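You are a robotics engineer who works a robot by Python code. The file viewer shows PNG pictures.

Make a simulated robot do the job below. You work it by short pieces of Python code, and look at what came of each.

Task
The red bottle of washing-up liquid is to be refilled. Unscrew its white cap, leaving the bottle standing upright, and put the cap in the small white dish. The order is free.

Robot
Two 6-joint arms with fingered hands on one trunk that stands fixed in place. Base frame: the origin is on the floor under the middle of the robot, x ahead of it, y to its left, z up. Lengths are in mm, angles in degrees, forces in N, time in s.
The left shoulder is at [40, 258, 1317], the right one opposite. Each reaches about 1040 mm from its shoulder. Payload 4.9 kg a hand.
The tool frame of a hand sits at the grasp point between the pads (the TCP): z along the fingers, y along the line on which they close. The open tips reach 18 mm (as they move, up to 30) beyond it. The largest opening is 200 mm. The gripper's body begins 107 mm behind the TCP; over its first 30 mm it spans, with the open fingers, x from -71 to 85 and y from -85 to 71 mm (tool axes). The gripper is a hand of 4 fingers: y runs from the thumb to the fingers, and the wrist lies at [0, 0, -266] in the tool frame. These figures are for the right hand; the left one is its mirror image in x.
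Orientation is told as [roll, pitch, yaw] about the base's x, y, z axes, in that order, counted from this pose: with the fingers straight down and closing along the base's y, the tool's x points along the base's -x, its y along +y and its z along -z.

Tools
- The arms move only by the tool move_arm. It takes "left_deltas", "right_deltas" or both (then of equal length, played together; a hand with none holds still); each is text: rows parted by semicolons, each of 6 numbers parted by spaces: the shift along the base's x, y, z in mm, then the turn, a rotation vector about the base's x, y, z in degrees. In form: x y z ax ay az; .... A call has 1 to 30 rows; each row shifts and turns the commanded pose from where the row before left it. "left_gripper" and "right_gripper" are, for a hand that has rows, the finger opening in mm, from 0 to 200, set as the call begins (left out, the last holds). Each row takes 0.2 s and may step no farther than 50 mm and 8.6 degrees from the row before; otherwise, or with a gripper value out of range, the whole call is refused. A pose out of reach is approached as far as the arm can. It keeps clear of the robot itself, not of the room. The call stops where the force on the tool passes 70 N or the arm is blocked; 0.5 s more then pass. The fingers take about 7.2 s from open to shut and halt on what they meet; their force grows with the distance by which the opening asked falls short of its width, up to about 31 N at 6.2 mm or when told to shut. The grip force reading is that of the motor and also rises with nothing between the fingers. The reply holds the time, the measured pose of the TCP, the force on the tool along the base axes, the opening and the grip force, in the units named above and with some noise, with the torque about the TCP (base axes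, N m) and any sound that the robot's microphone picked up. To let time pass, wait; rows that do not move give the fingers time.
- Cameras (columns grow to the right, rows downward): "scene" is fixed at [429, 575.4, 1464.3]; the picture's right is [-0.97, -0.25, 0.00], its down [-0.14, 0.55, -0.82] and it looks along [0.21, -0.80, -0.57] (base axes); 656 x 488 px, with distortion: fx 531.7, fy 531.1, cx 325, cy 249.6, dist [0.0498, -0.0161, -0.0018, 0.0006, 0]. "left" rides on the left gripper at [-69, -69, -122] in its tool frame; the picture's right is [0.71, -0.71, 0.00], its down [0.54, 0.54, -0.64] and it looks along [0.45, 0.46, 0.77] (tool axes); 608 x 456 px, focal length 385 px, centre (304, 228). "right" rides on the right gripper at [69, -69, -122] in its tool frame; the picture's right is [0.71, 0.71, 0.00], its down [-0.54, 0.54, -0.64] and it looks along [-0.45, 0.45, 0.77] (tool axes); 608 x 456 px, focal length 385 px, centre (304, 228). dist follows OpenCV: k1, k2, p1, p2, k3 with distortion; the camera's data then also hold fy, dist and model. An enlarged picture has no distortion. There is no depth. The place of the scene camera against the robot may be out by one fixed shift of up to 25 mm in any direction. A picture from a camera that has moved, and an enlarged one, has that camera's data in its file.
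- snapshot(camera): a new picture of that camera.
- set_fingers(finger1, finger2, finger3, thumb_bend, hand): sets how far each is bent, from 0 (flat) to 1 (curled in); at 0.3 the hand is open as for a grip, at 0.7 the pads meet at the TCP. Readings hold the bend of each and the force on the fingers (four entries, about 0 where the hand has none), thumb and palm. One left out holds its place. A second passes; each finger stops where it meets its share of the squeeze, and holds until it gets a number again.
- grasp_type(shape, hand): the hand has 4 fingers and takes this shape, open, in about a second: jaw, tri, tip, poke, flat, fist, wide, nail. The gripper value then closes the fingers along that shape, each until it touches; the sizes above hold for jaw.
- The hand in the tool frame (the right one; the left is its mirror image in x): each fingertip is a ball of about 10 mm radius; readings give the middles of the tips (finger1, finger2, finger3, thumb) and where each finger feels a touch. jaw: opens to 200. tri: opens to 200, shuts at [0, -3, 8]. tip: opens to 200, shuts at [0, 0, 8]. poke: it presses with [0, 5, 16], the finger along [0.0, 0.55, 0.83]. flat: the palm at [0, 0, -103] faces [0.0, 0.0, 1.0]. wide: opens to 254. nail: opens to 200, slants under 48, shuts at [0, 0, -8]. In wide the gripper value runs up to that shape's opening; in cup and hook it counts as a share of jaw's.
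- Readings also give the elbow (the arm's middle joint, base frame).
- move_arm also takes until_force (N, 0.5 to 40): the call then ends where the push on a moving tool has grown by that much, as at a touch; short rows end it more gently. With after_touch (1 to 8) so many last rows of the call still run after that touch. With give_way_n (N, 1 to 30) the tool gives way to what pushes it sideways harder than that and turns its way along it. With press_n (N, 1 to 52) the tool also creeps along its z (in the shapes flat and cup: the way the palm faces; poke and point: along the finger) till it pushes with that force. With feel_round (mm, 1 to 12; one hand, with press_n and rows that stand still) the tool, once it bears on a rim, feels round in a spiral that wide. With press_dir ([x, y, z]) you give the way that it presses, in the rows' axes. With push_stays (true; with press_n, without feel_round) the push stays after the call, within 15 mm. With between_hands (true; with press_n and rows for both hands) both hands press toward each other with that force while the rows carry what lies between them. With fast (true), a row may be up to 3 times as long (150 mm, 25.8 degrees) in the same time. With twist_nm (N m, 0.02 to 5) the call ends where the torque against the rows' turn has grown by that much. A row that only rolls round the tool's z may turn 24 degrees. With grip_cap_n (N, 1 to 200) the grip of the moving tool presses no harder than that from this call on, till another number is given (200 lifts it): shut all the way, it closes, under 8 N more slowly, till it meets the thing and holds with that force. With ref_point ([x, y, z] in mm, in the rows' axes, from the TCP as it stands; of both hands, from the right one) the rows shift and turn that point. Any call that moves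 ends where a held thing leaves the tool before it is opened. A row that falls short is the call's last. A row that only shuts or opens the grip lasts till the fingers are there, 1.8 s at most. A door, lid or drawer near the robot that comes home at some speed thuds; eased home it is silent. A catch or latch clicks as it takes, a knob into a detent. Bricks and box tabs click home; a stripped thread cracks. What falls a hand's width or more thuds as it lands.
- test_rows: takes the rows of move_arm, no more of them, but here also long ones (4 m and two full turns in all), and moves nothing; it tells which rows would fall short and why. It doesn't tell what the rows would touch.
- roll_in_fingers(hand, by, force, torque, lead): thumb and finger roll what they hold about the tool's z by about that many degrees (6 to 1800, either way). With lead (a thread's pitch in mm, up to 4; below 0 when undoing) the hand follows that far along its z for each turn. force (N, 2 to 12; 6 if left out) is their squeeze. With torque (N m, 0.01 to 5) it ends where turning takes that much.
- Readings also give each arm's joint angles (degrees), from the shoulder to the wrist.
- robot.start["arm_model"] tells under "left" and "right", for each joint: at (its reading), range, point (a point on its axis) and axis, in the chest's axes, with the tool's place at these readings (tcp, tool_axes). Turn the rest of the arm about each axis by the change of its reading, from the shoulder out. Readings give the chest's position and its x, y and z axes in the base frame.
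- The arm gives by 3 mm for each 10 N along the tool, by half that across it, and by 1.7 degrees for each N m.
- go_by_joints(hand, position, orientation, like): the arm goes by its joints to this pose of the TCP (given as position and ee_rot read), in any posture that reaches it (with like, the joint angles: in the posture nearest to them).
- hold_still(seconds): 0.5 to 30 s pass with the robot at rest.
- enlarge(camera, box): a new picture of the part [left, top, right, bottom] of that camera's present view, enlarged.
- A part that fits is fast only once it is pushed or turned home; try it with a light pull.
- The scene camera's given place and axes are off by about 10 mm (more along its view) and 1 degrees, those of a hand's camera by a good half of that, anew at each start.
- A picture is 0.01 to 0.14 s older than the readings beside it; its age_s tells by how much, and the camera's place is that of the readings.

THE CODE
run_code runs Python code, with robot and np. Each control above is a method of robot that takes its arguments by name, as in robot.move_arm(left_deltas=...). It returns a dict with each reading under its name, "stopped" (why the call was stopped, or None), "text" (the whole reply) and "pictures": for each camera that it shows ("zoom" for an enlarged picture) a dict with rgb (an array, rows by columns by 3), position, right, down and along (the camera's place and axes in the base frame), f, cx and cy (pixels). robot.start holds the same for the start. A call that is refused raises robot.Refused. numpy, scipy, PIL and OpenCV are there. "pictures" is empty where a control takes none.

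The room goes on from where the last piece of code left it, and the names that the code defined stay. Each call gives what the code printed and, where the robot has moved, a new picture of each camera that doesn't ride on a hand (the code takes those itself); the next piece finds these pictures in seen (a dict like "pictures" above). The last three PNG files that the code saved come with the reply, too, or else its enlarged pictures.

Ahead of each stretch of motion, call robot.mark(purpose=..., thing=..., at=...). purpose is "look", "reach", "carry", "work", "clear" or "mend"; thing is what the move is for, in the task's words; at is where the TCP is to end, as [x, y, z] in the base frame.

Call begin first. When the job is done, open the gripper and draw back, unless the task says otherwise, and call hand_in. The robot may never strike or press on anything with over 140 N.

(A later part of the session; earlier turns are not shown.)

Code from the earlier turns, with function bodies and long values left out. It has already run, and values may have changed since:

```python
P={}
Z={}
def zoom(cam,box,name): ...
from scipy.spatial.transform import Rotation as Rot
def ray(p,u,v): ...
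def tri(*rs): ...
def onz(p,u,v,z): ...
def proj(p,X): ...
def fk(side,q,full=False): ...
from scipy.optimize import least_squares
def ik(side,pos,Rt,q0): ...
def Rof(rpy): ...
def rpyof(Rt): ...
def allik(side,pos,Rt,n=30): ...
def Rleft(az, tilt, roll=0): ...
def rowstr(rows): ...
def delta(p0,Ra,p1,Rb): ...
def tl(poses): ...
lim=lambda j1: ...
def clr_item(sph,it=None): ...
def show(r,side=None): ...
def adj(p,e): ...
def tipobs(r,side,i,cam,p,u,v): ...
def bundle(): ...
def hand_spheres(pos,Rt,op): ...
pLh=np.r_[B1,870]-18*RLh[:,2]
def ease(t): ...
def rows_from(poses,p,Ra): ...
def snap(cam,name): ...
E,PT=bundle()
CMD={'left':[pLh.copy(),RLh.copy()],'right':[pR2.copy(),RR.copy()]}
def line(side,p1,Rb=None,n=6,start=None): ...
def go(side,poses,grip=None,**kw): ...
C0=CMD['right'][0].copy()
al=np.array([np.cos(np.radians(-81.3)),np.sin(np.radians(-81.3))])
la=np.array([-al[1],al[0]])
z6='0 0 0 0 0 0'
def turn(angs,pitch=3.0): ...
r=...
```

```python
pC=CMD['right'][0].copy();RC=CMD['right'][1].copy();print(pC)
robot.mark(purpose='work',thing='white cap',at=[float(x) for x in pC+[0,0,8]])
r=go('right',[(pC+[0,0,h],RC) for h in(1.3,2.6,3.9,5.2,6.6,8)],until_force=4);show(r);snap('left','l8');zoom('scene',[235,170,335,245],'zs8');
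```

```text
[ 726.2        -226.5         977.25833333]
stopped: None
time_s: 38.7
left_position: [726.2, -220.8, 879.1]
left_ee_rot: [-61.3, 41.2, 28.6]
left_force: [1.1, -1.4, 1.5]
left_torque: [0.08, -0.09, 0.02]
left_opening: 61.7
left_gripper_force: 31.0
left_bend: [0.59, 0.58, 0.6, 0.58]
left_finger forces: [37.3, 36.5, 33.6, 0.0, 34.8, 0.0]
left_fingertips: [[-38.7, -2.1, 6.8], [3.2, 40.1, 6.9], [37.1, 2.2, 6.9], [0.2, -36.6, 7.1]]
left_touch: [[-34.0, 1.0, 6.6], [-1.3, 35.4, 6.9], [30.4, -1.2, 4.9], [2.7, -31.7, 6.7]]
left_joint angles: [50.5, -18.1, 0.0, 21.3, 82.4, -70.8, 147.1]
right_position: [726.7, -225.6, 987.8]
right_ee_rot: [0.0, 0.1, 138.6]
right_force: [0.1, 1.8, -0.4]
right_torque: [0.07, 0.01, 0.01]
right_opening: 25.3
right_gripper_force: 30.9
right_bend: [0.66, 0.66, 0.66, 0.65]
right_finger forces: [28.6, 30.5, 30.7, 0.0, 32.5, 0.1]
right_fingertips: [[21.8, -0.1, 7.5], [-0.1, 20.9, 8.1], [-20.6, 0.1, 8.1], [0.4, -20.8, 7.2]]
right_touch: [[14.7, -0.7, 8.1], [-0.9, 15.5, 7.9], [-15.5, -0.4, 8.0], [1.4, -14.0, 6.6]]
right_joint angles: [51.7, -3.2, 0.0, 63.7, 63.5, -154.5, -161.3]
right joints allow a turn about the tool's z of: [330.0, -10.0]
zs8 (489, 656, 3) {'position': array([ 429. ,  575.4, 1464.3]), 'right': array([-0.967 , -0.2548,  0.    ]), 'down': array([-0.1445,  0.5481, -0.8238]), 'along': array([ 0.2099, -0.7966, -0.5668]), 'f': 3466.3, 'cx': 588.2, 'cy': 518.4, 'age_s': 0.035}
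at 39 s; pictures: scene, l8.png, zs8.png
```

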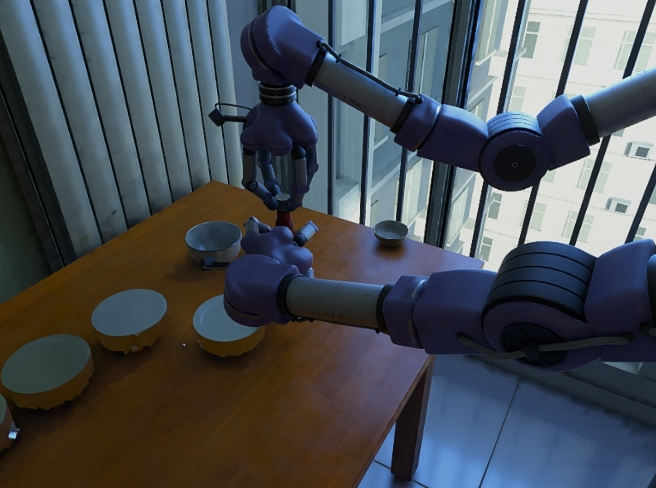

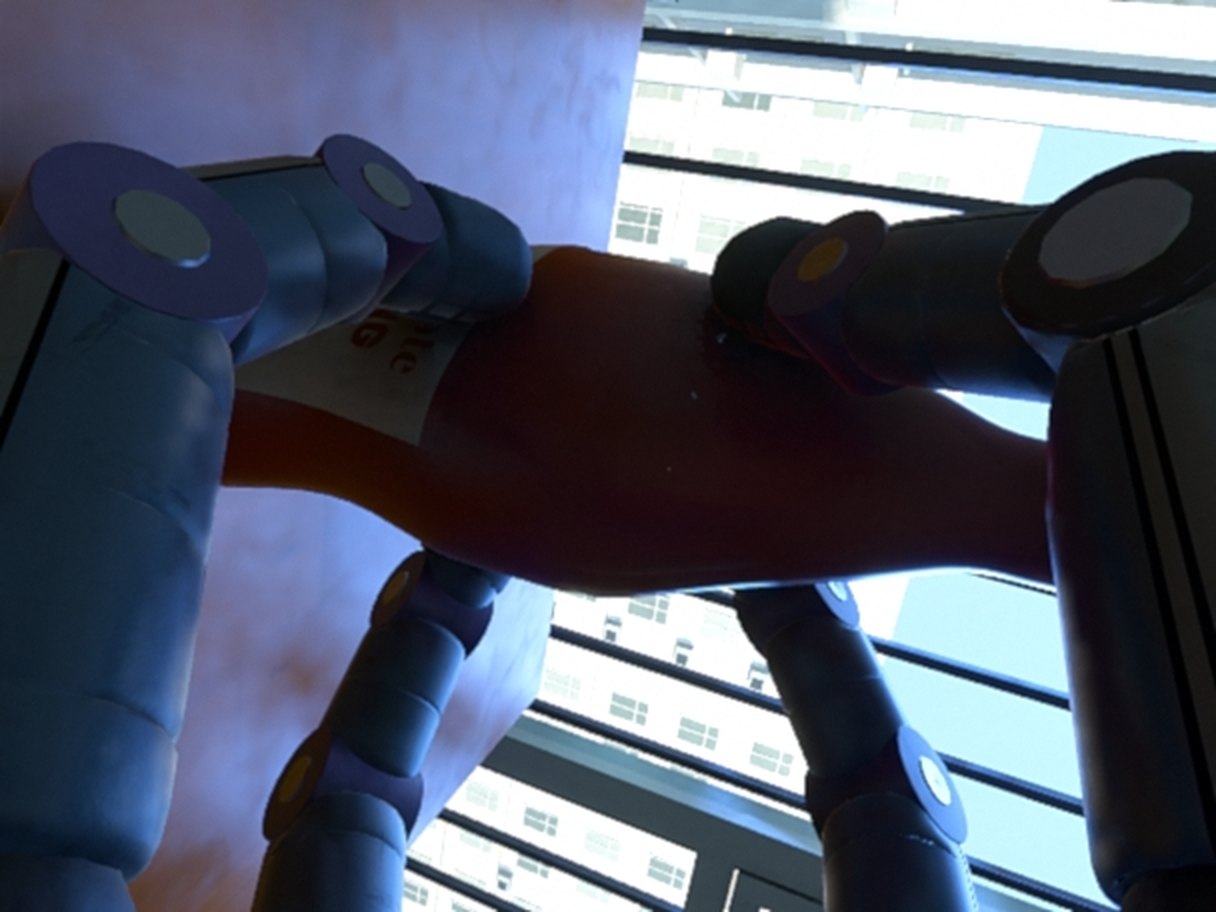

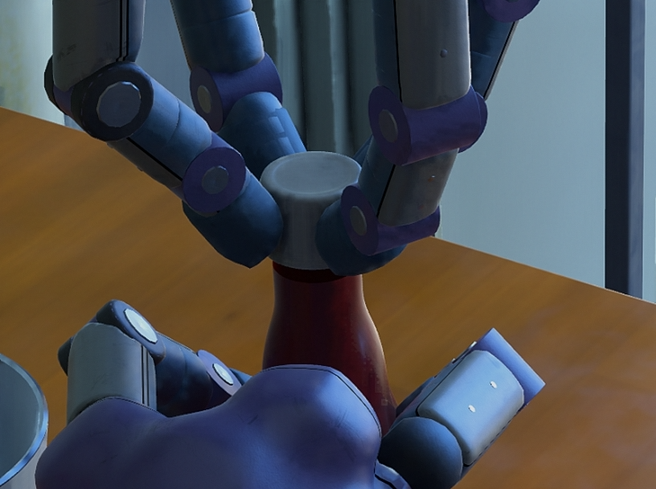

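```python
def sync(side,r):
    CMD[side][0]=np.array(r[side+'_position'])
CMD['right'][0]=np.array([726.7,-225.8,987.4]);p0=CMD['right'][0].copy();print(rpyof(CMD['right'][1]))
def bez(Pn,s):
    Pn=[np.array(p,float) for p in Pn]
    while len(Pn)>1:Pn=[a+(b-a)*s for a,b in zip(Pn,Pn[1:])]
    return Pn[0]
D=np.array([553.7,-496.8]);y0=138.5;y1=106
poses=[(p0+[0,0,h],RC) for h in(4,9,14,18,19.5)]
ctrl=[p0+[0,0,20],[735,-370,1015],[585,-490,915],[*D,812]]
n=18
poses+=[(bez(ctrl,ease(i/n)),Rof([0,0,y0+(y1-y0)*ease(i/n)])) for i in range(1,n+1)]
q=r['right_joint angles'];ok=True
for p,Rt in poses:
    q,e=ik('right',p,Rt,q);print(p.round(),q,e);ok&=e<.5
t=robot.test_rows(right_deltas=rowstr(rows_from(poses,*CMD['right'])))['text'];print(t)
if ok and 'every row' in t:
    robot.mark(purpose='carry',thing='white cap',at=[*D,780])
    r=go('right',poses);show(r);r9=r;snap('right','r9');zoom('scene',[235,170,335,245],'zs9n');zoom('scene',[340,180,440,255],'zs9d')
```

```text
[  0.    0.  138.5]
[ 727. -226.  991.] [  52.1   -3.2    0.    63.6   64.6 -155.8 -160.1] 0.0
[ 727. -226.  996.] [  52.5   -3.2    0.    63.7   65.9 -157.2 -158.8] 0.0
[ 727. -226. 1001.] [  52.8   -3.2    0.    63.8   67.3 -158.7 -157.5] 0.0
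[ 727. -226. 1005.] [  53.1   -3.2    0.    63.9   68.4 -160.  -156.3] 0.0
[ 727. -226. 1007.] [  53.2   -3.2    0.    63.9   68.9 -160.5 -155.9] 0.0
[ 727. -230. 1008.] [  53.3   -2.8    0.    63.9   69.3 -160.7 -155.5] 0.0
[ 727. -241. 1008.] [  53.3   -1.8    0.    64.    70.3 -161.  -155. ] 0.0
[ 726. -257. 1007.] [ 5.300e+01 -1.000e-01  0.000e+00  6.440e+01  7.190e+01 -1.615e+02
 -1.541e+02] 0.0
[ 723. -279. 1005.] [  52.4    2.1    0.    65.3   74.2 -162.4 -152.6] 0.0
[ 716. -304. 1001.] [  51.1    4.7    0.    66.8   77.3 -163.6 -150.5] 0.0
[ 706. -332.  993.] [  49.1    7.7    0.    68.9   80.  -164.  -148.9] 1.0
[ 692. -360.  983.] [  46.4   11.1    0.    71.6   83.  -164.  -147.2] 1.5
[ 675. -387.  968.] [  43.    14.6    0.    74.7   86.4 -164.  -145. ] 0.0
[ 655. -413.  951.] [  39.1   18.4    0.    77.6   87.3 -160.8 -145.3] 0.0
[ 635. -436.  932.] [  34.9   22.     0.    80.2   87.  -156.  -146.6] 0.0
[ 615. -455.  911.] [  30.7   25.4    0.    82.3   86.  -150.5 -148.3] 0.0
[ 597. -470.  890.] [  26.8   28.2    0.    83.8   84.6 -144.9 -149.9] 0.0
[ 582. -481.  869.] [  23.3   30.3    0.    84.7   83.  -139.7 -151.2] 0.0
[ 571. -489.  851.] [  20.6   31.7    0.    85.1   81.3 -135.2 -152.2] 0.0
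[ 562. -493.  835.] [  18.6   32.3    0.    85.1   79.7 -131.7 -153. ] 0.0
[ 557. -496.  823.] [  17.3   32.5    0.    84.9   78.3 -129.2 -153.5] 0.0
[ 555. -497.  815.] [  16.6   32.5    0.    84.6   77.3 -127.7 -153.7] 0.0
[ 554. -497.  812.] [  16.4   32.5    0.    84.5   77.  -127.2 -153.8] 0.0
every row is in reach
right fingertips at the last pose, as now bent (base frame): [[559.0, -519.0, 803.0], [533.0, -503.0, 803.0], [548.0, -477.0, 803.0], [573.0, -492.0, 804.0]]
at 39 s; pictures: scene
```

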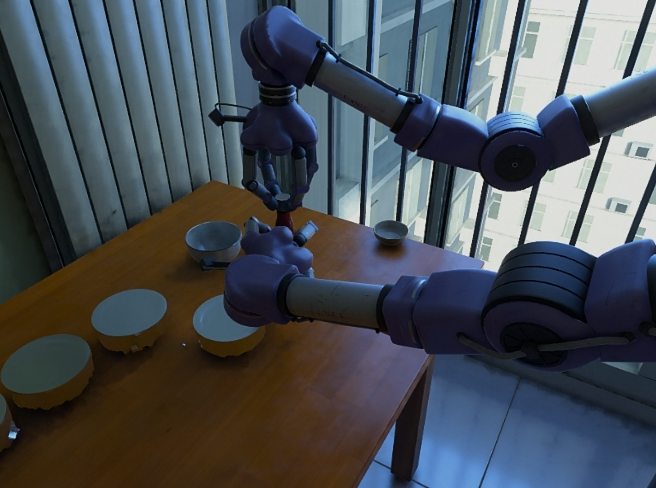

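```python
poses=[(p0+[0,0,h],RC) for h in(4,9,14,18,19.5)]
ctrl=[p0+[0,0,20],[740,-360,1012],[595,-485,880],[*D,812]]
poses+=[(bez(ctrl,ease(i/n)),Rof([0,0,y0+(y1-y0)*ease(i/n)])) for i in range(1,n+1)]
def check(side,poses,q):
    m=0;em=0
    for p,Rt in poses:
        q,e=ik(side,p,Rt,q);m=max(m,abs(q[5]));em=max(em,e)
    t=robot.test_rows(**{side+'_deltas':rowstr(rows_from(poses,*CMD[side]))})['text'].split('\n')[0]
    print('max j6',m,'err',em,q,t);return em<.5 and 'every row' in t
if check('right',poses,r['right_joint angles']):
    robot.mark(purpose='carry',thing='white cap',at=[*D,780])
    r=go('right',poses);show(r);r9=r;snap('right','r9');zoom('scene',[235,170,335,245],'zs9n');zoom('scene',[340,180,440,255],'zs9d')
```

```text
max j6 160.7 err 0 [  16.4   32.5    0.    84.5   77.  -127.2 -153.8] every row is in reach
stopped: None
time_s: 43.8
left_position: [725.9, -221.4, 877.8]
left_ee_rot: [-61.4, 41.3, 28.4]
left_force: [0.6, -0.5, 1.5]
left_torque: [0.02, -0.07, 0.02]
left_opening: 61.9
left_gripper_force: 31.0
left_bend: [0.59, 0.58, 0.6, 0.58]
left_finger forces: [37.4, 36.9, 33.7, 0.0, 34.6, 0.1]
left_fingertips: [[-38.7, -2.1, 6.8], [3.2, 40.1, 6.9], [37.5, 1.8, 5.9], [0.2, -36.6, 7.1]]
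left_touch: [[-33.6, 1.3, 6.7], [-0.9, 34.3, 7.3], [31.1, -0.8, 6.1], [2.5, -31.9, 7.6]]
left_joint angles: [50.5, -18.0, 0.0, 21.4, 82.5, -70.9, 147.1]
right_position: [551.3, -498.3, 812.3]
right_ee_rot: [-0.1, 0.0, 106.0]
right_force: [-0.8, -0.5, 0.3]
right_torque: [-0.02, -0.01, -0.01]
right_opening: 25.7
right_gripper_force: 30.8
right_bend: [0.66, 0.66, 0.66, 0.65]
right_finger forces: [29.3, 31.2, 30.2, 0.0, 32.3, 0.0]
right_fingertips: [[21.8, -0.1, 7.5], [-0.1, 20.9, 8.1], [-21.4, -0.4, 7.0], [0.4, -20.8, 7.2]]
right_touch: [[15.3, -1.4, 8.5], [-1.0, 15.8, 8.4], [-15.5, 0.6, 7.2], [0.4, -14.8, 7.0]]
right_joint angles: [16.1, 33.0, 0.0, 84.8, 77.5, -127.2, -153.6]
right joints allow a turn about the tool's z of: [320.0, -10.0]
zs9n (489, 656, 3) {'position': array([ 429. ,  575.4, 1464.3]), 'right': array([-0.967 , -0.2548,  0.    ]), 'down': array([-0.1445,  0.5481, -0.8238]), 'along': array([ 0.2099, -0.7966, -0.5668]), 'f': 3466.3, 'cx': 588.2, 'cy': 518.4, 'age_s': 0.045}
zs9d (489, 656, 3) {'position': array([ 429. ,  575.4, 1464.3]), 'right': array([-0.967 , -0.2548,  0.    ]), 'down': array([-0.1445,  0.5481, -0.8238]), 'along': array([ 0.2099, -0.7966, -0.5668]), 'f': 3466.3, 'cx': -94.6, 'cy': 453.2, 'age_s': 0.045}
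at 44 s; pictures: scene, r9.png, zs9n.png, zs9d.png
```

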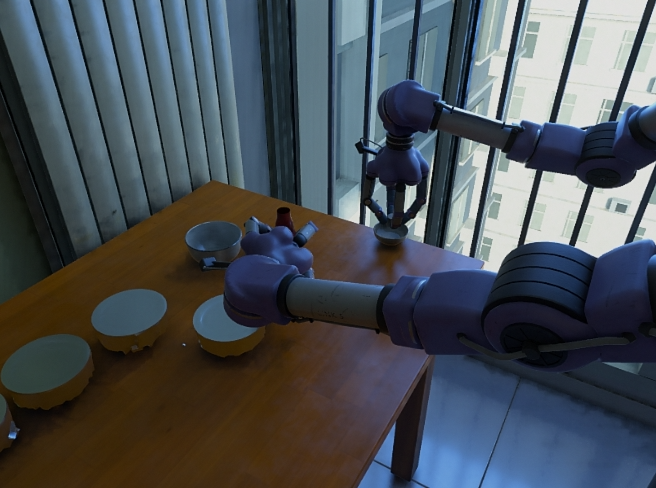

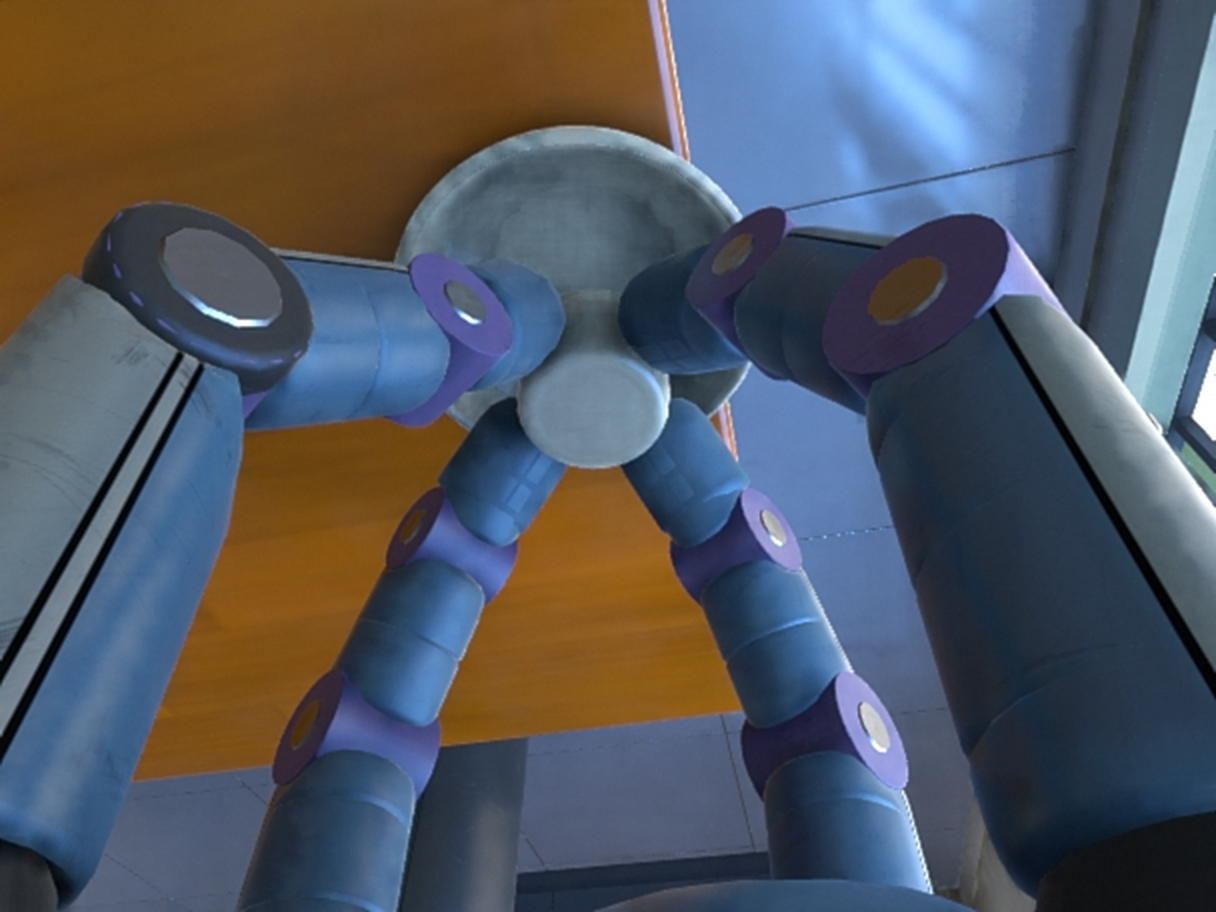

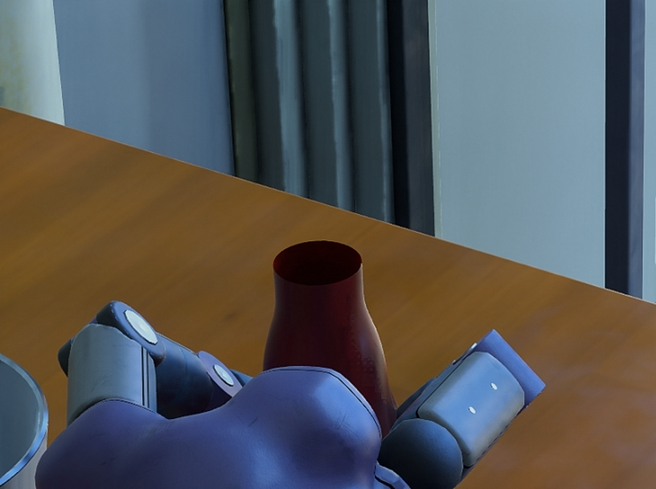

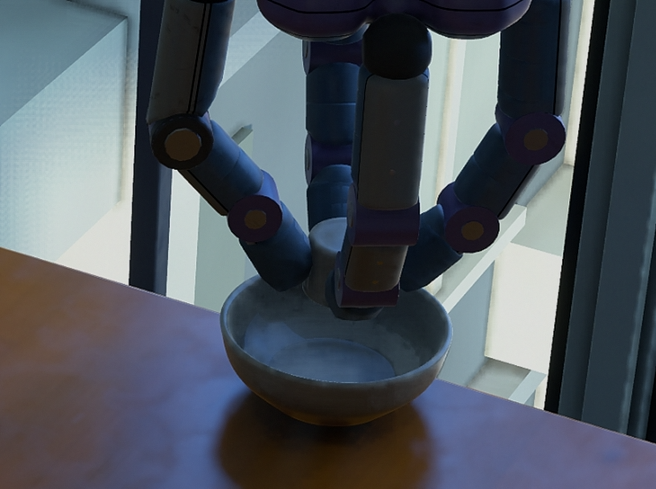

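```python
a=adj(P['r9'],E['r']);rim=np.array([(395,262),(430,190),(490,144),(578,124),(660,145),(715,184),(742,216),(748,370),(718,410),(448,413),(466,429)])/2
def f(x): 
    return [np.linalg.norm((lambda o,d:(o+d*(x[2]-o[2])/d[2])[:2])(*ray(a,*uv))-x[:2])-43 for uv in rim]
s=least_squares(f,[553,-497,778]);print(s.x.round(1),np.round(s.fun,1))
tcp=P['r9']['position']-Rof(r9['right_ee_rot'])@[69,-69,-122];print('tcp',tcp.round(1),'cap top',onz(a,593/2,410/2,tcp[2]+.5))
b=adj(Z['zs9d'],E['s']);print(proj(b,[s.x,tcp+[0,0,.5]]),'seen rim 336,325')
b=adj(Z['zs9n'],E['s']);print('neck',[onz(b,317.5,262,z) for z in(958,961,964,967)], 'cap at z979.6+.5',onz(adj(Z['zs7'],E['s']),313,197,980))
```

```text
[ 554.8 -495.2  779.7] [-0.6 -0.4  0.1  0.6  0.2 -0.1 -0.  -0.2 -0.2  0.   0.6]
tcp [ 552.2 -498.4  814.6] cap top [ 553.6 -499.2  815.1]
[[334.49271609 318.82431163]
 [349.74963444 232.12975688]] seen rim 336,325
neck [array([ 727.7, -229.4,  958. ]), array([ 726. , -224.5,  961. ]), array([ 724.2, -219.7,  964. ]), array([ 722.5, -214.8,  967. ])] cap at z979.6+.5 [ 727.5 -227.9  980. ]
at 44 s; pictures: none, as the robot has not moved
```

```python
p,Ra=CMD['right'];p=p.copy()
poses=[(p+[.9,1.8,-4],Ra),(p+[1.8,3.5,-9],Ra)]+[(p+[1.8,3.5,-h],Ra) for h in [14,18,21]+list(np.arange(23,42,1.5))]
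robot.mark(purpose='carry',thing='white cap',at=[554,-495,778])
r=go('right',poses,until_force=2.0);show(r,'right');snap('right','r10');zoom('scene',[340,185,440,260],'zs10');
```

```text
stopped: stopped in row 10 (right hand): the force on the tool changed by as much as was asked; the commanded pose now lies on the row's line, as far along as the tool got
time_s: 46.4
right_position: [555.3, -494.4, 785.9]
right_ee_rot: [-0.1, -0.1, 106.0]
right_force: [-0.2, 0.1, -0.3]
right_torque: [0.02, -0.02, 0.02]
right_opening: 25.7
right_gripper_force: 31.4
right_bend: [0.66, 0.66, 0.66, 0.65]
right_finger forces: [29.3, 31.4, 30.0, 0.0, 32.5, 0.1]
right_fingertips: [[21.8, -0.1, 7.5], [-0.1, 20.9, 8.1], [-21.0, 0.4, 8.5], [0.4, -20.8, 7.2]]
right_touch: [[14.4, -1.1, 8.1], [-1.1, 15.0, 7.9], [-15.3, 0.0, 8.3], [1.3, -15.2, 6.7]]
right_joint angles: [15.9, 30.8, 0.0, 82.0, 72.5, -122.8, -157.6]
right joints allow a turn about the tool's z of: [330.0, -10.0]
stopped in row 10 (right hand): the force on the tool changed by as much as was asked; the commanded pose now lies on the row's line, as far along as the tool got
zs10 (489, 656, 3) {'position': array([ 429. ,  575.4, 1464.3]), 'right': array([-0.967 , -0.2548,  0.    ]), 'down': array([-0.1445,  0.5481, -0.8238]), 'along': array([ 0.2099, -0.7966, -0.5668]), 'f': 3466.3, 'cx': -94.6, 'cy': 420.8, 'age_s': 0.027}
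at 46 s; pictures: scene, r10.png, zs10.png
```

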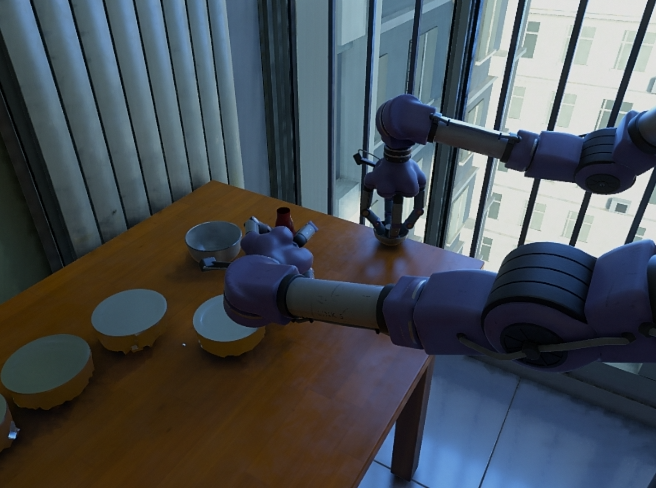

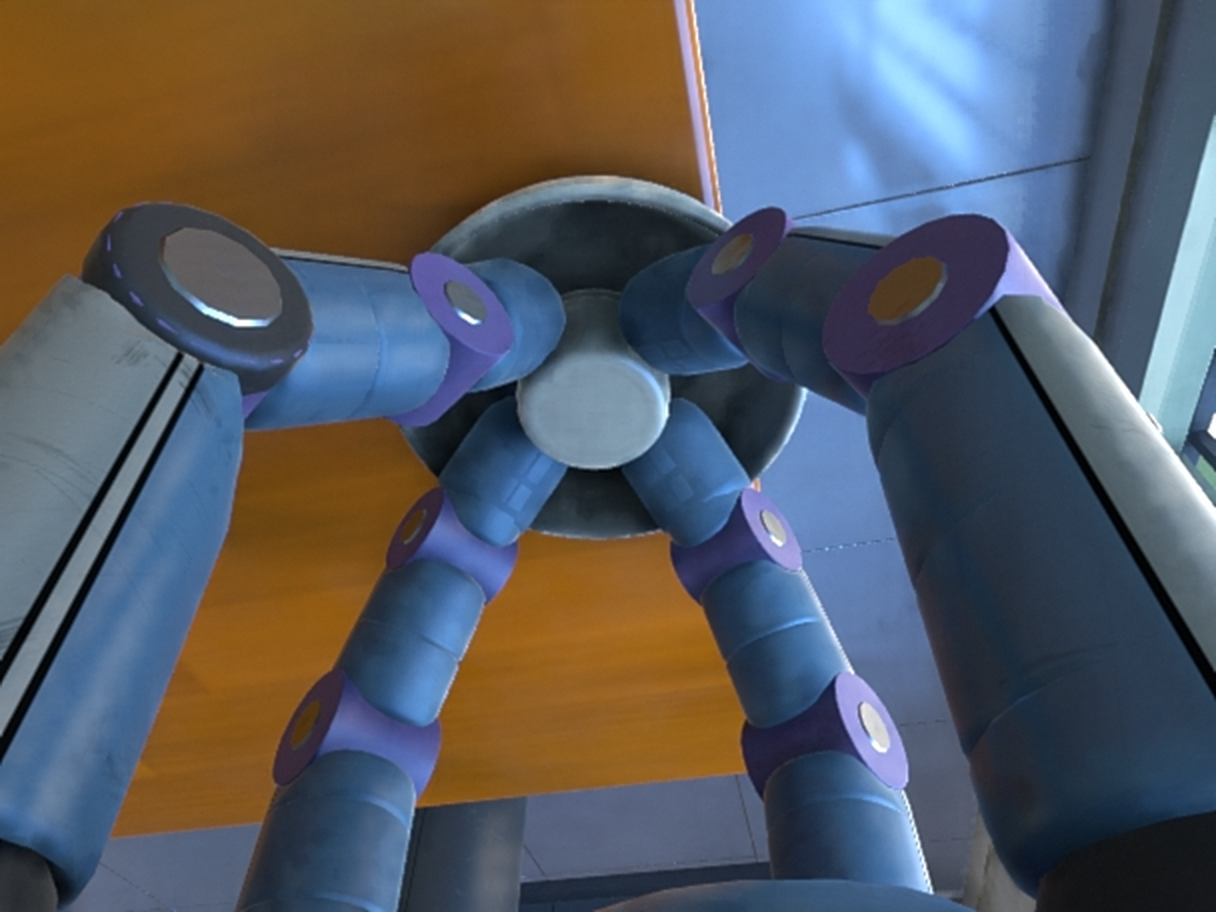

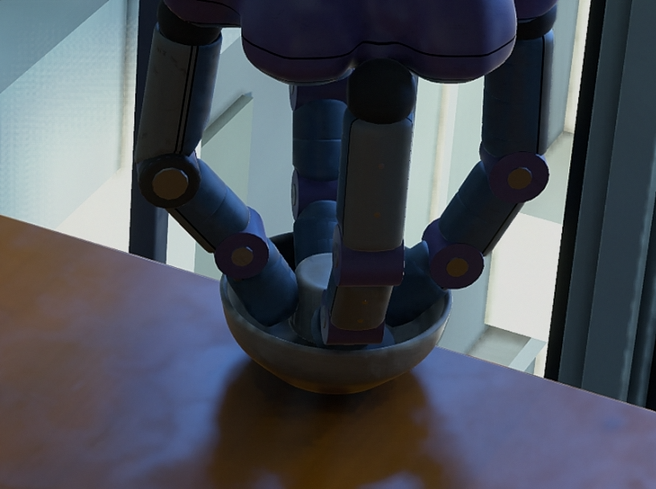

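```python
p,Ra=CMD['right'];p=p.copy()
robot.mark(purpose='clear',thing='white cap',at=[float(x) for x in p+[0,0,4]])
r=go('right',[(p+[0,0,h],Ra) for h in(1.5,2.8,3.5)],grip=34);show(r,'right');snap('right','r11');zoom('scene',[340,185,440,260],'zs11');
```

```text
stopped: None
time_s: 47.5
right_position: [554.4, -493.2, 788.0]
right_ee_rot: [-0.1, -0.1, 106.0]
right_force: [0.5, 0.8, 0.0]
right_torque: [0.0, -0.01, 0.03]
right_opening: 33.6
right_gripper_force: 0.2
right_bend: [0.64, 0.64, 0.64, 0.63]
right_finger forces: [0.0, 0.0, 0.2, 0.1, 0.0, 0.0]
right_fingertips: [[26.5, -0.5, 7.4], [0.0, 24.7, 8.0], [-25.3, -0.3, 8.6], [-0.1, -24.0, 6.4]]
right_joint angles: [16.0, 31.0, 0.0, 82.3, 72.9, -123.2, -157.2]
right joints allow a turn about the tool's z of: [330.0, -10.0]
zs11 (489, 656, 3) {'position': array([ 429. ,  575.4, 1464.3]), 'right': array([-0.967 , -0.2548,  0.    ]), 'down': array([-0.1445,  0.5481, -0.8238]), 'along': array([ 0.2099, -0.7966, -0.5668]), 'f': 3466.3, 'cx': -94.6, 'cy': 420.8, 'age_s': 0.029}
at 47 s; pictures: scene, r11.png, zs11.png
```

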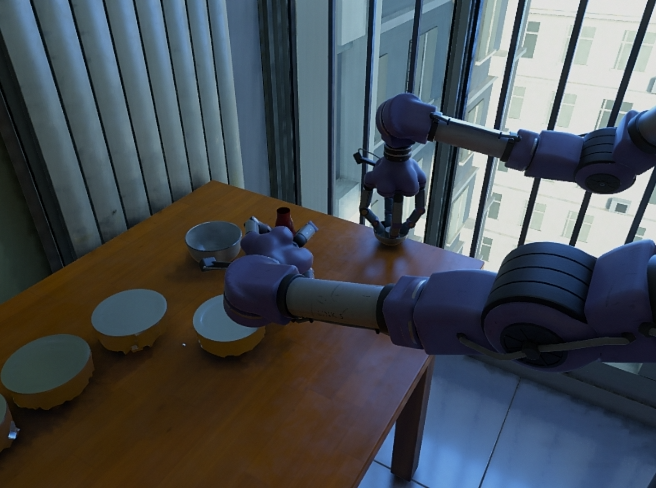

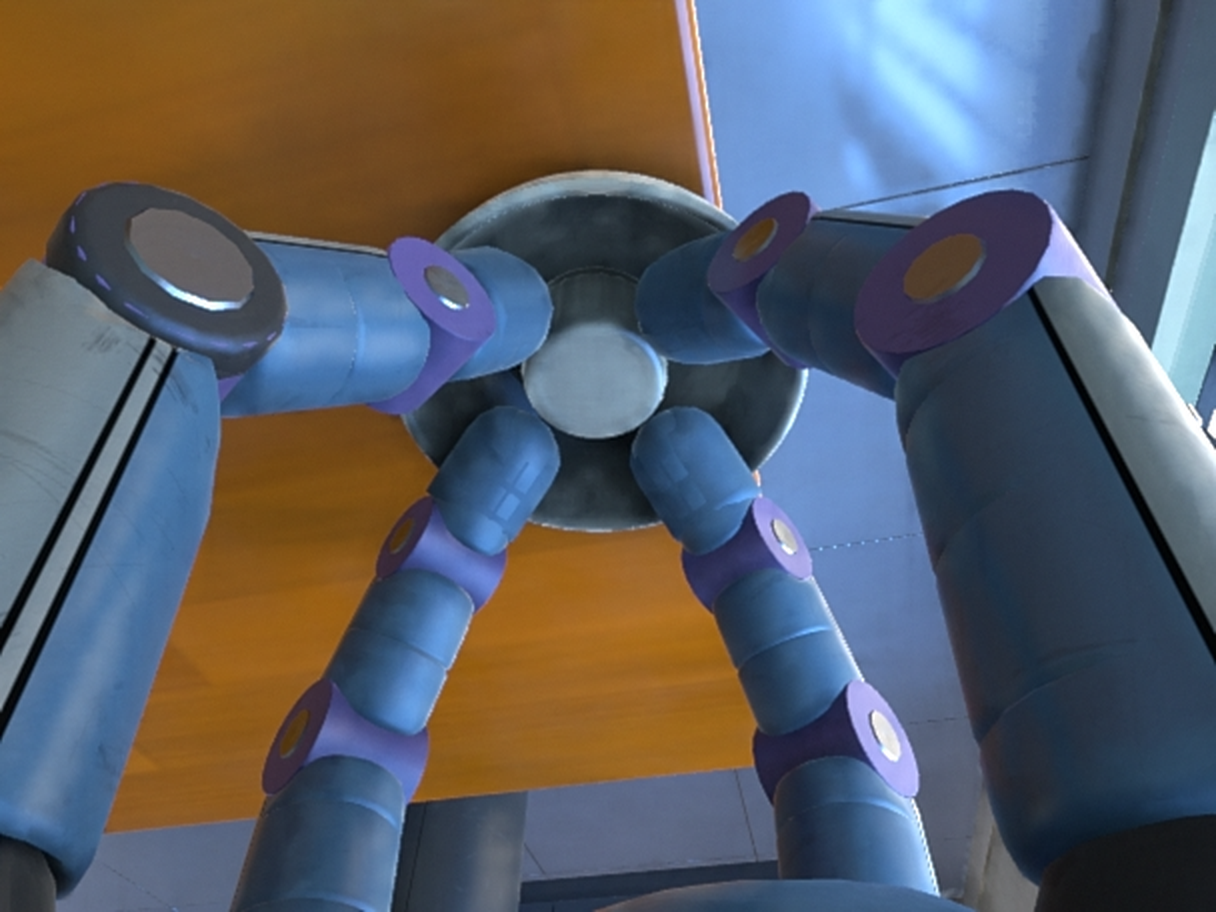

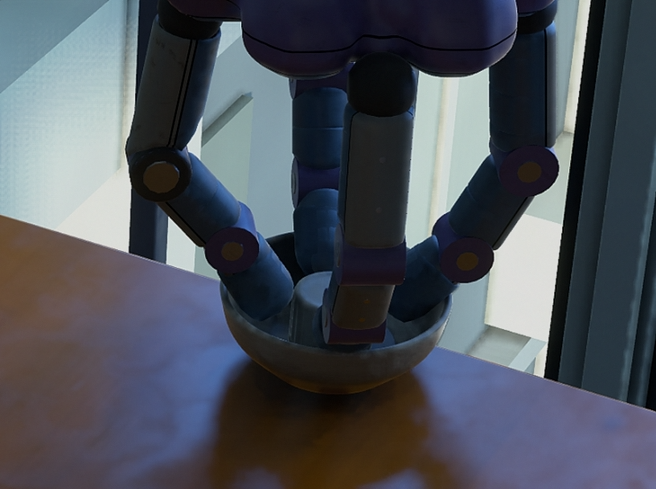

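```python
CMD['right']=[np.array([554.7,-493.8,788.5]),Rof([0,0,106])];p,Ra=CMD['right'];p=p.copy()
NK=np.array([727.0,-227.0]);n=20
ctrl=[p+[0,0,10],p+[0,0,55],[640,-465,880],[750,-350,1008],[*NK,1002]]
poses=[(p+[0,0,10],Ra)]+[(bez(ctrl,np.sin(i/n*np.pi/2)),Ra) for i in range(1,n+1)]+[(np.r_[NK,997],Ra),(np.r_[NK,992],Ra)]
if check('right',poses,r['right_joint angles']):
    robot.mark(purpose='reach',thing='red bottle',at=[*NK,961.5])
    r=go('right',poses[:2])
    r=go('right',poses[2:],grip=44);show(r);r12=r;snap('right','r12');zoom('scene',[235,160,335,235],'zs12')
```

```text
max j6 158.8 err 0 [  52.2   -3.1    0.    63.5   64.7 -155.8 -127.6] every row is in reach
stopped: None
time_s: 53.1
left_position: [726.0, -221.3, 877.8]
left_ee_rot: [-61.4, 41.3, 28.4]
left_force: [-0.5, 0.6, 1.4]
left_torque: [-0.02, -0.11, 0.0]
left_opening: 61.6
left_gripper_force: 30.6
left_bend: [0.59, 0.58, 0.6, 0.58]
left_finger forces: [37.3, 37.2, 33.6, 0.1, 35.0, 0.0]
left_fingertips: [[-38.7, -2.1, 6.8], [3.2, 40.1, 6.9], [37.5, 1.8, 5.9], [0.2, -36.6, 7.1]]
left_touch: [[-34.1, 1.1, 6.2], [-1.1, 34.7, 6.4], [30.6, -0.7, 6.0], [3.3, -32.0, 6.7]]
left_joint angles: [50.5, -18.0, 0.0, 21.4, 82.5, -70.9, 147.1]
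right_position: [726.0, -226.9, 992.3]
right_ee_rot: [0.0, -0.1, 106.0]
right_force: [0.4, 0.1, -1.1]
right_torque: [0.0, -0.02, 0.0]
right_opening: 43.2
right_gripper_force: 0.0
right_bend: [0.61, 0.61, 0.61, 0.61]
right_finger forces: [0.0, 0.0, 0.0, 0.0, 0.0, 0.1]
right_fingertips: [[32.1, 0.1, 8.2], [0.0, 31.1, 7.3], [-32.0, 0.4, 7.8], [-0.4, -30.4, 8.4]]
right_joint angles: [52.2, -3.0, 0.0, 63.6, 65.0, -156.0, -127.5]
right joints allow a turn about the tool's z of: [300.0, -40.0]
zs12 (489, 656, 3) {'position': array([ 429. ,  575.4, 1464.3]), 'right': array([-0.967 , -0.2548,  0.    ]), 'down': array([-0.1445,  0.5481, -0.8238]), 'along': array([ 0.2099, -0.7966, -0.5668]), 'f': 3470.0, 'cx': 588.5, 'cy': 583.7, 'age_s': 0.039}
at 53 s; pictures: scene, r12.png, zs12.png
```

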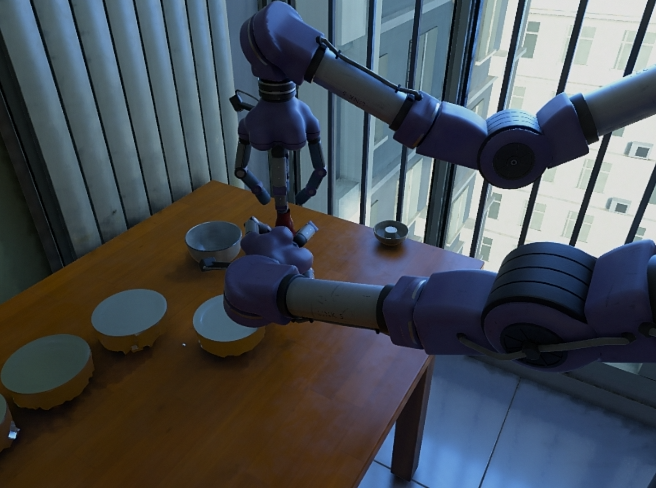

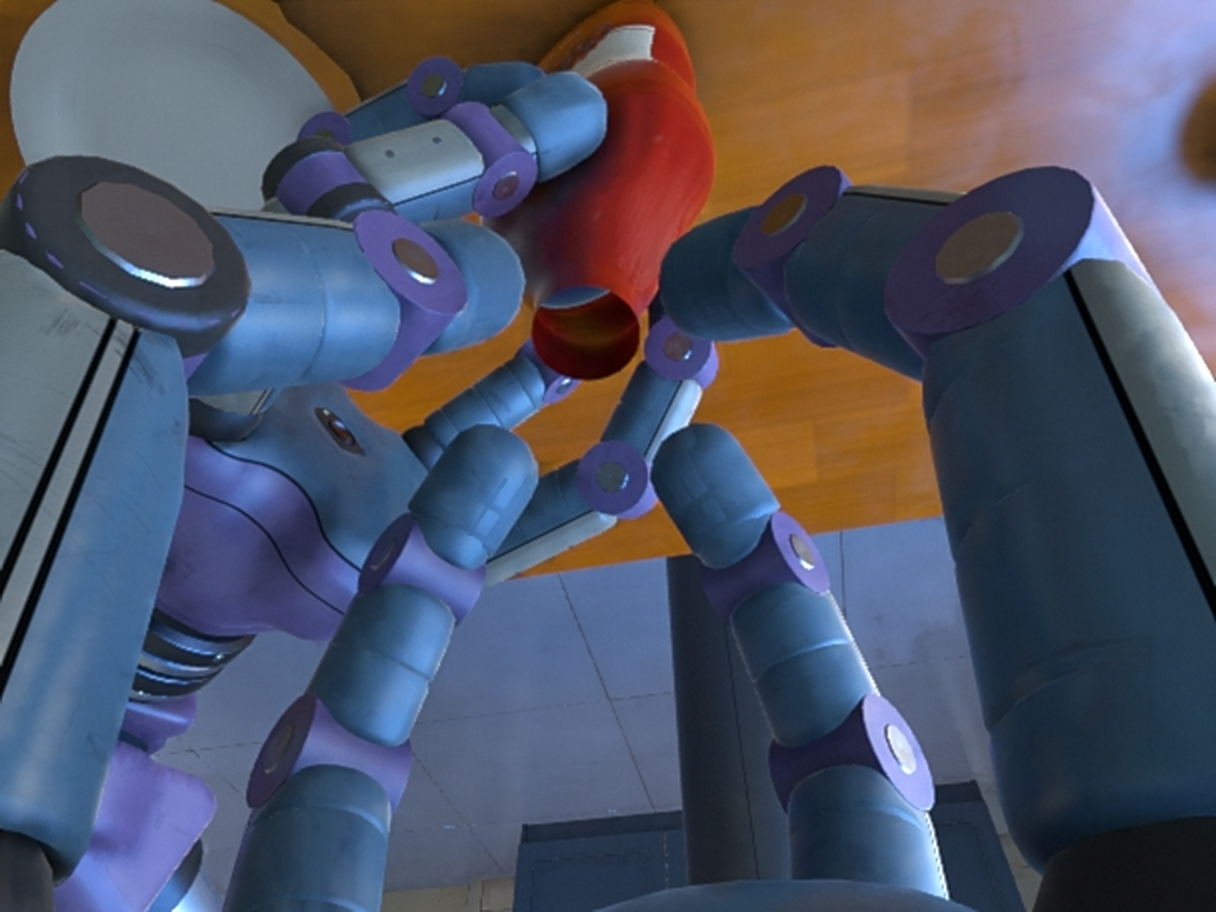

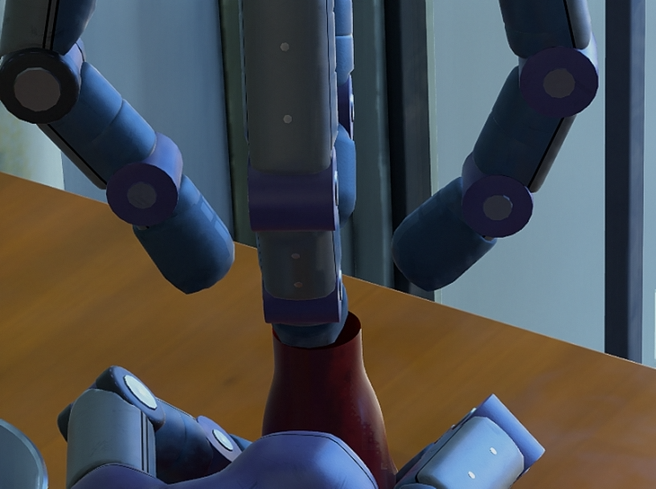

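```python
nk,e=tri(ray(adj(P['r12'],E['r']),586/2,333/2),ray(adj(Z['zs9n'],E['s']),317.5,262));print(nk,e)
tcp=P['r12']['position']-Rof(r12['right_ee_rot'])@[69,-69,-122];print(tcp)
off=nk[:2]-tcp[:2]-np.array([1.4,-.8]);print('offset',off)
if np.linalg.norm(off)<5:
    p=CMD['right'][0];tgt=np.r_[p[:2]+off,p[2]-(tcp[2]-(nk[2]+2.0))];print(tgt)
    r=go('right',line('right',tgt,n=5),grip=38);show(r,'right')
    if not r['stopped']:
        r=go('right',[tuple(CMD['right'])],grip=0,grip_cap_n=20);show(r);snap('right','r13');zoom('scene',[235,170,335,245],'zs13')
```

```text
[ 726.5 -224.8  960.6] [0.4, 0.4]
[ 726.49530292 -227.48734004  993.72061347]
offset [-1.39530292  3.48734004]
[ 725.60469708 -223.51265996  960.87938653]
stopped: None
time_s: 54.6
right_position: [725.4, -223.7, 960.8]
right_ee_rot: [0.0, 0.0, 106.0]
right_force: [0.7, -0.3, -0.2]
right_torque: [-0.01, -0.04, 0.01]
right_opening: 36.8
right_gripper_force: 0.0
right_bend: [0.63, 0.62, 0.62, 0.63]
right_finger forces: [0.0, 0.1, 0.0, 0.1, 0.0, 0.0]
right_fingertips: [[27.8, -0.5, 7.6], [0.3, 28.7, 7.9], [-27.7, -0.7, 8.0], [-0.1, -28.8, 8.3]]
right_joint angles: [50.1, -3.4, 0.0, 62.7, 58.0, -148.2, -134.0]
right joints allow a turn about the tool's z of: [300.0, -30.0]
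stopped: None
time_s: 56.8
left_position: [725.8, -221.4, 877.7]
left_ee_rot: [-61.5, 41.2, 28.2]
left_force: [-2.3, -1.0, 1.1]
left_mean force: [-0.81, -0.14, 1.42]
left_torque: [0.02, -0.16, -0.11]
left_opening: 61.6
left_gripper_force: 30.9
left_bend: [0.59, 0.58, 0.6, 0.58]
left_finger forces: [37.4, 37.1, 33.9, 0.0, 33.9, 0.0]
left_fingertips: [[-38.9, -2.5, 6.3], [3.2, 40.1, 6.9], [37.5, 1.8, 5.9], [0.2, -36.6, 7.1]]
left_touch: [[-34.5, 1.2, 7.3], [-1.6, 35.6, 7.1], [31.0, -1.0, 5.9], [2.4, -31.5, 7.1]]
left_joint angles: [50.5, -18.0, 0.0, 21.4, 82.5, -71.0, 147.1]
right_position: [725.5, -223.5, 960.3]
right_ee_rot: [-0.1, -0.1, 106.1]
right_force: [2.0, 0.1, 0.1]
right_mean force: [0.85, 0.32, 0.19]
right_torque: [0.02, -0.02, 0.08]
right_opening: 18.9
right_gripper_force: 19.7
right_bend: [0.66, 0.66, 0.67, 0.66]
right_finger forces: [17.1, 17.3, 17.3, 0.0, 19.5, 0.1]
right_fingertips: [[20.2, -0.5, 7.9], [0.0, 19.2, 8.8], [-17.8, -0.2, 7.9], [-0.4, -18.4, 8.1]]
right_touch: [[12.3, 0.3, 7.3], [0.3, 13.1, 8.1], [-11.2, -0.9, 7.2], [1.0, -11.9, 8.4]]
right_joint angles: [50.0, -3.4, 0.0, 62.8, 58.0, -148.1, -134.2]
right joints allow a turn about the tool's z of: [300.0, -30.0]
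zs13 (489, 656, 3) {'position': array([ 429. ,  575.4, 1464.3]), 'right': array([-0.967 , -0.2548,  0.    ]), 'down': array([-0.1445,  0.5481, -0.8238]), 'along': array([ 0.2099, -0.7966, -0.5668]), 'f': 3466.3, 'cx': 588.2, 'cy': 518.4, 'age_s': 0.03}
at 57 s; pictures: scene, r13.png, zs13.png
```

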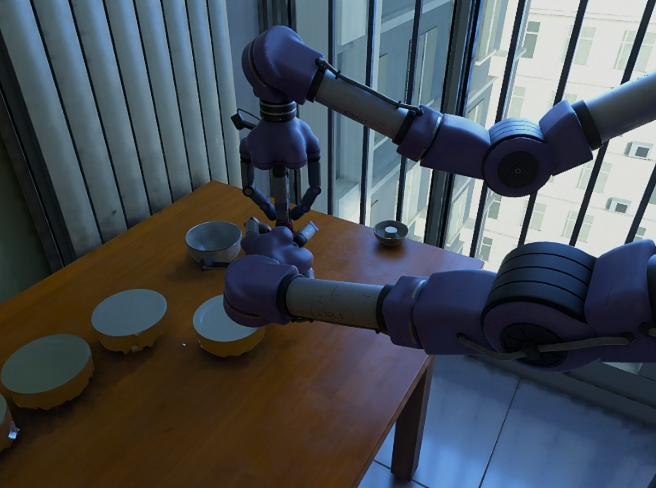

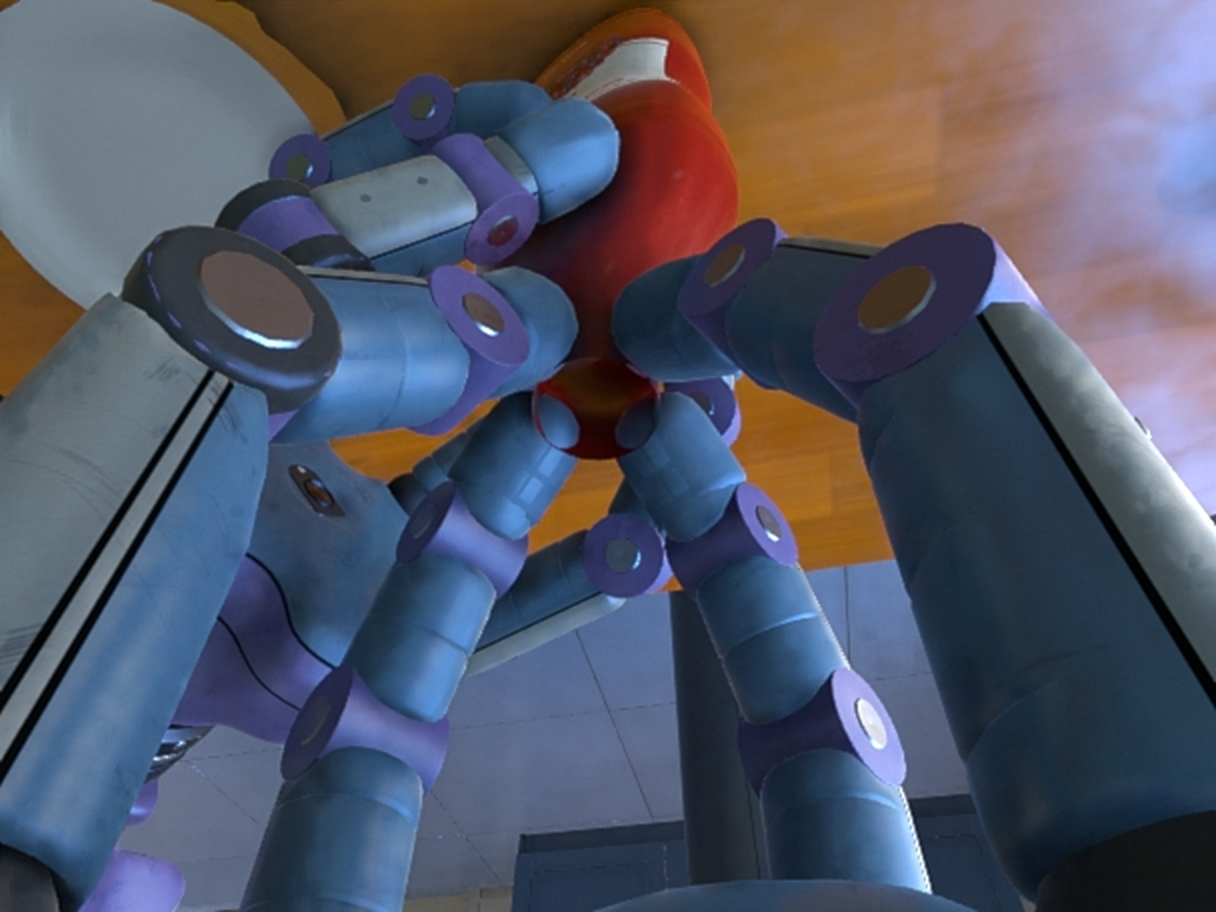

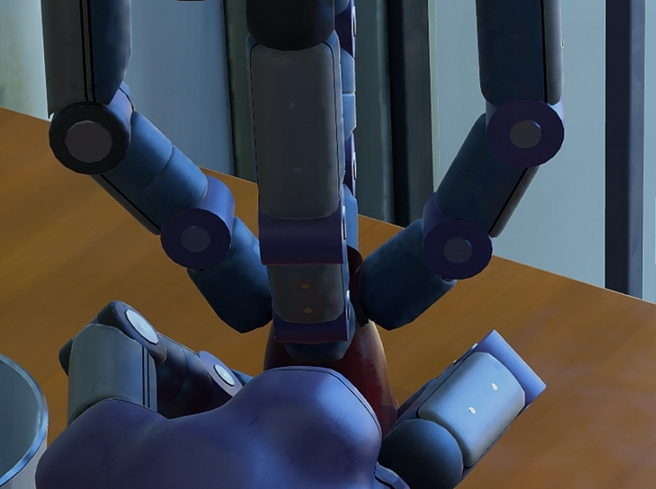

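```python
robot.mark(purpose='clear',thing='red bottle',at=[float(x) for x in pLh])
r=go('left',[tuple(CMD['left'])],grip=112);show(r)
p,Ra=CMD['right'];p=p.copy();zN=p[2]
robot.mark(purpose='carry',thing='red bottle',at=[757.4,-324.7,float(zN)])
r=go('right',[(p+[0,0,h],Ra) for h in(2,5,7)]);show(r,'right')
if not r['stopped'] and r['right_force'][2]<-2.3 and min(r['right_finger forces'][:3])>8 and r['left_opening']>105:
    d=C0[:2]-p[:2];da,dl=d@al,d@la;poses=[];n=13
    for i in range(1,n+1):
        s=ease(i/n);s2=1-ease(min(1,(1-i/n)*1.7))
        poses.append((np.r_[p[:2]+al*da*s+la*dl*s2,zN+(7 if i<n-1 else 6 if i<n else 4)],Rof([0,0,106+6*s2])))
    poses+=[(np.r_[C0[:2],zN+h],poses[-1][1]) for h in(2,.6,-.4)]
    if check('right',poses,r['right_joint angles']):
        r=go('right',poses);show(r,'right')
snap('right','r14');snap('left','l14');
```

```text
stopped: None
time_s: 58.0
left_position: [726.0, -221.3, 877.5]
left_ee_rot: [-61.4, 41.4, 28.4]
left_force: [-0.1, -0.4, 0.6]
left_mean force: [-0.51, 0.18, 0.39]
left_torque: [-0.01, 0.0, -0.01]
left_opening: 111.7
left_gripper_force: 0.0
left_bend: [0.48, 0.48, 0.48, 0.48]
left_finger forces: [0.0, 0.0, 0.2, 0.0, 0.0, 0.1]
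left_fingertips: [[-64.7, -0.1, 8.4], [0.1, 65.5, 8.1], [66.1, 0.2, 8.5], [-0.5, -66.2, 8.5]]
left_joint angles: [50.5, -18.0, 0.0, 21.2, 82.6, -70.9, 147.2]
right_position: [725.5, -223.5, 960.8]
right_ee_rot: [-0.1, -0.1, 106.0]
right_force: [-0.4, 0.5, -0.1]
right_mean force: [0.43, -0.06, -0.05]
right_torque: [-0.02, -0.01, -0.02]
right_opening: 18.9
right_gripper_force: 19.6
right_bend: [0.67, 0.66, 0.67, 0.66]
right_finger forces: [16.1, 17.4, 19.0, 0.0, 18.4, 0.0]
right_fingertips: [[19.9, 1.0, 7.4], [-1.1, 18.8, 8.0], [-18.1, -1.0, 8.6], [-0.4, -18.4, 8.1]]
right_touch: [[13.8, 0.5, 7.1], [-0.5, 12.7, 8.7], [-12.4, -1.4, 8.2], [0.0, -10.7, 8.3]]
right_joint angles: [50.0, -3.4, 0.0, 62.8, 58.1, -148.2, -134.0]
left joints allow a turn about the tool's z of: [320.0, -20.0]
stopped: None
time_s: 59.7
right_position: [726.7, -223.3, 967.5]
right_ee_rot: [0.0, 0.0, 106.0]
right_force: [0.5, -0.5, -3.4]
right_torque: [0.0, 0.0, -0.02]
right_opening: 18.9
right_gripper_force: 20.4
right_bend: [0.66, 0.66, 0.67, 0.66]
right_finger forces: [17.2, 17.1, 18.1, 0.0, 18.7, 0.0]
right_fingertips: [[19.3, 1.3, 7.8], [0.1, 19.1, 8.6], [-18.9, 0.4, 8.0], [-0.4, -18.4, 8.1]]
right_touch: [[13.3, 0.5, 7.9], [0.3, 13.0, 8.3], [-11.6, -1.3, 8.1], [0.5, -12.3, 8.1]]
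right_joint angles: [50.4, -3.3, 0.0, 63.1, 59.5, -150.0, -132.5]
right joints allow a turn about the tool's z of: [300.0, -40.0]
max j6 149.9 err 0 [  56.8    5.8    0.    50.1   54.7 -136.4 -154.6] every row is in reach
stopped: None
time_s: 63.3
right_position: [757.3, -323.6, 960.9]
right_ee_rot: [0.0, 0.0, 111.9]
right_force: [-0.2, -0.4, -3.6]
right_torque: [-0.01, -0.03, -0.02]
right_opening: 18.2
right_gripper_force: 19.7
right_bend: [0.66, 0.66, 0.67, 0.66]
right_finger forces: [17.3, 16.9, 18.1, 0.0, 19.1, 0.0]
right_fingertips: [[18.9, -0.1, 8.1], [0.1, 19.1, 8.6], [-18.9, 0.4, 8.0], [-0.4, -18.4, 8.1]]
right_touch: [[13.1, 0.5, 7.9], [1.0, 13.4, 8.3], [-12.1, -1.4, 8.3], [1.7, -12.2, 6.7]]
right_joint angles: [57.0, 5.8, 0.0, 49.9, 54.5, -136.3, -154.6]
right joints allow a turn about the tool's z of: [320.0, -10.0]
at 63 s; pictures: scene, r14.png, l14.png
```

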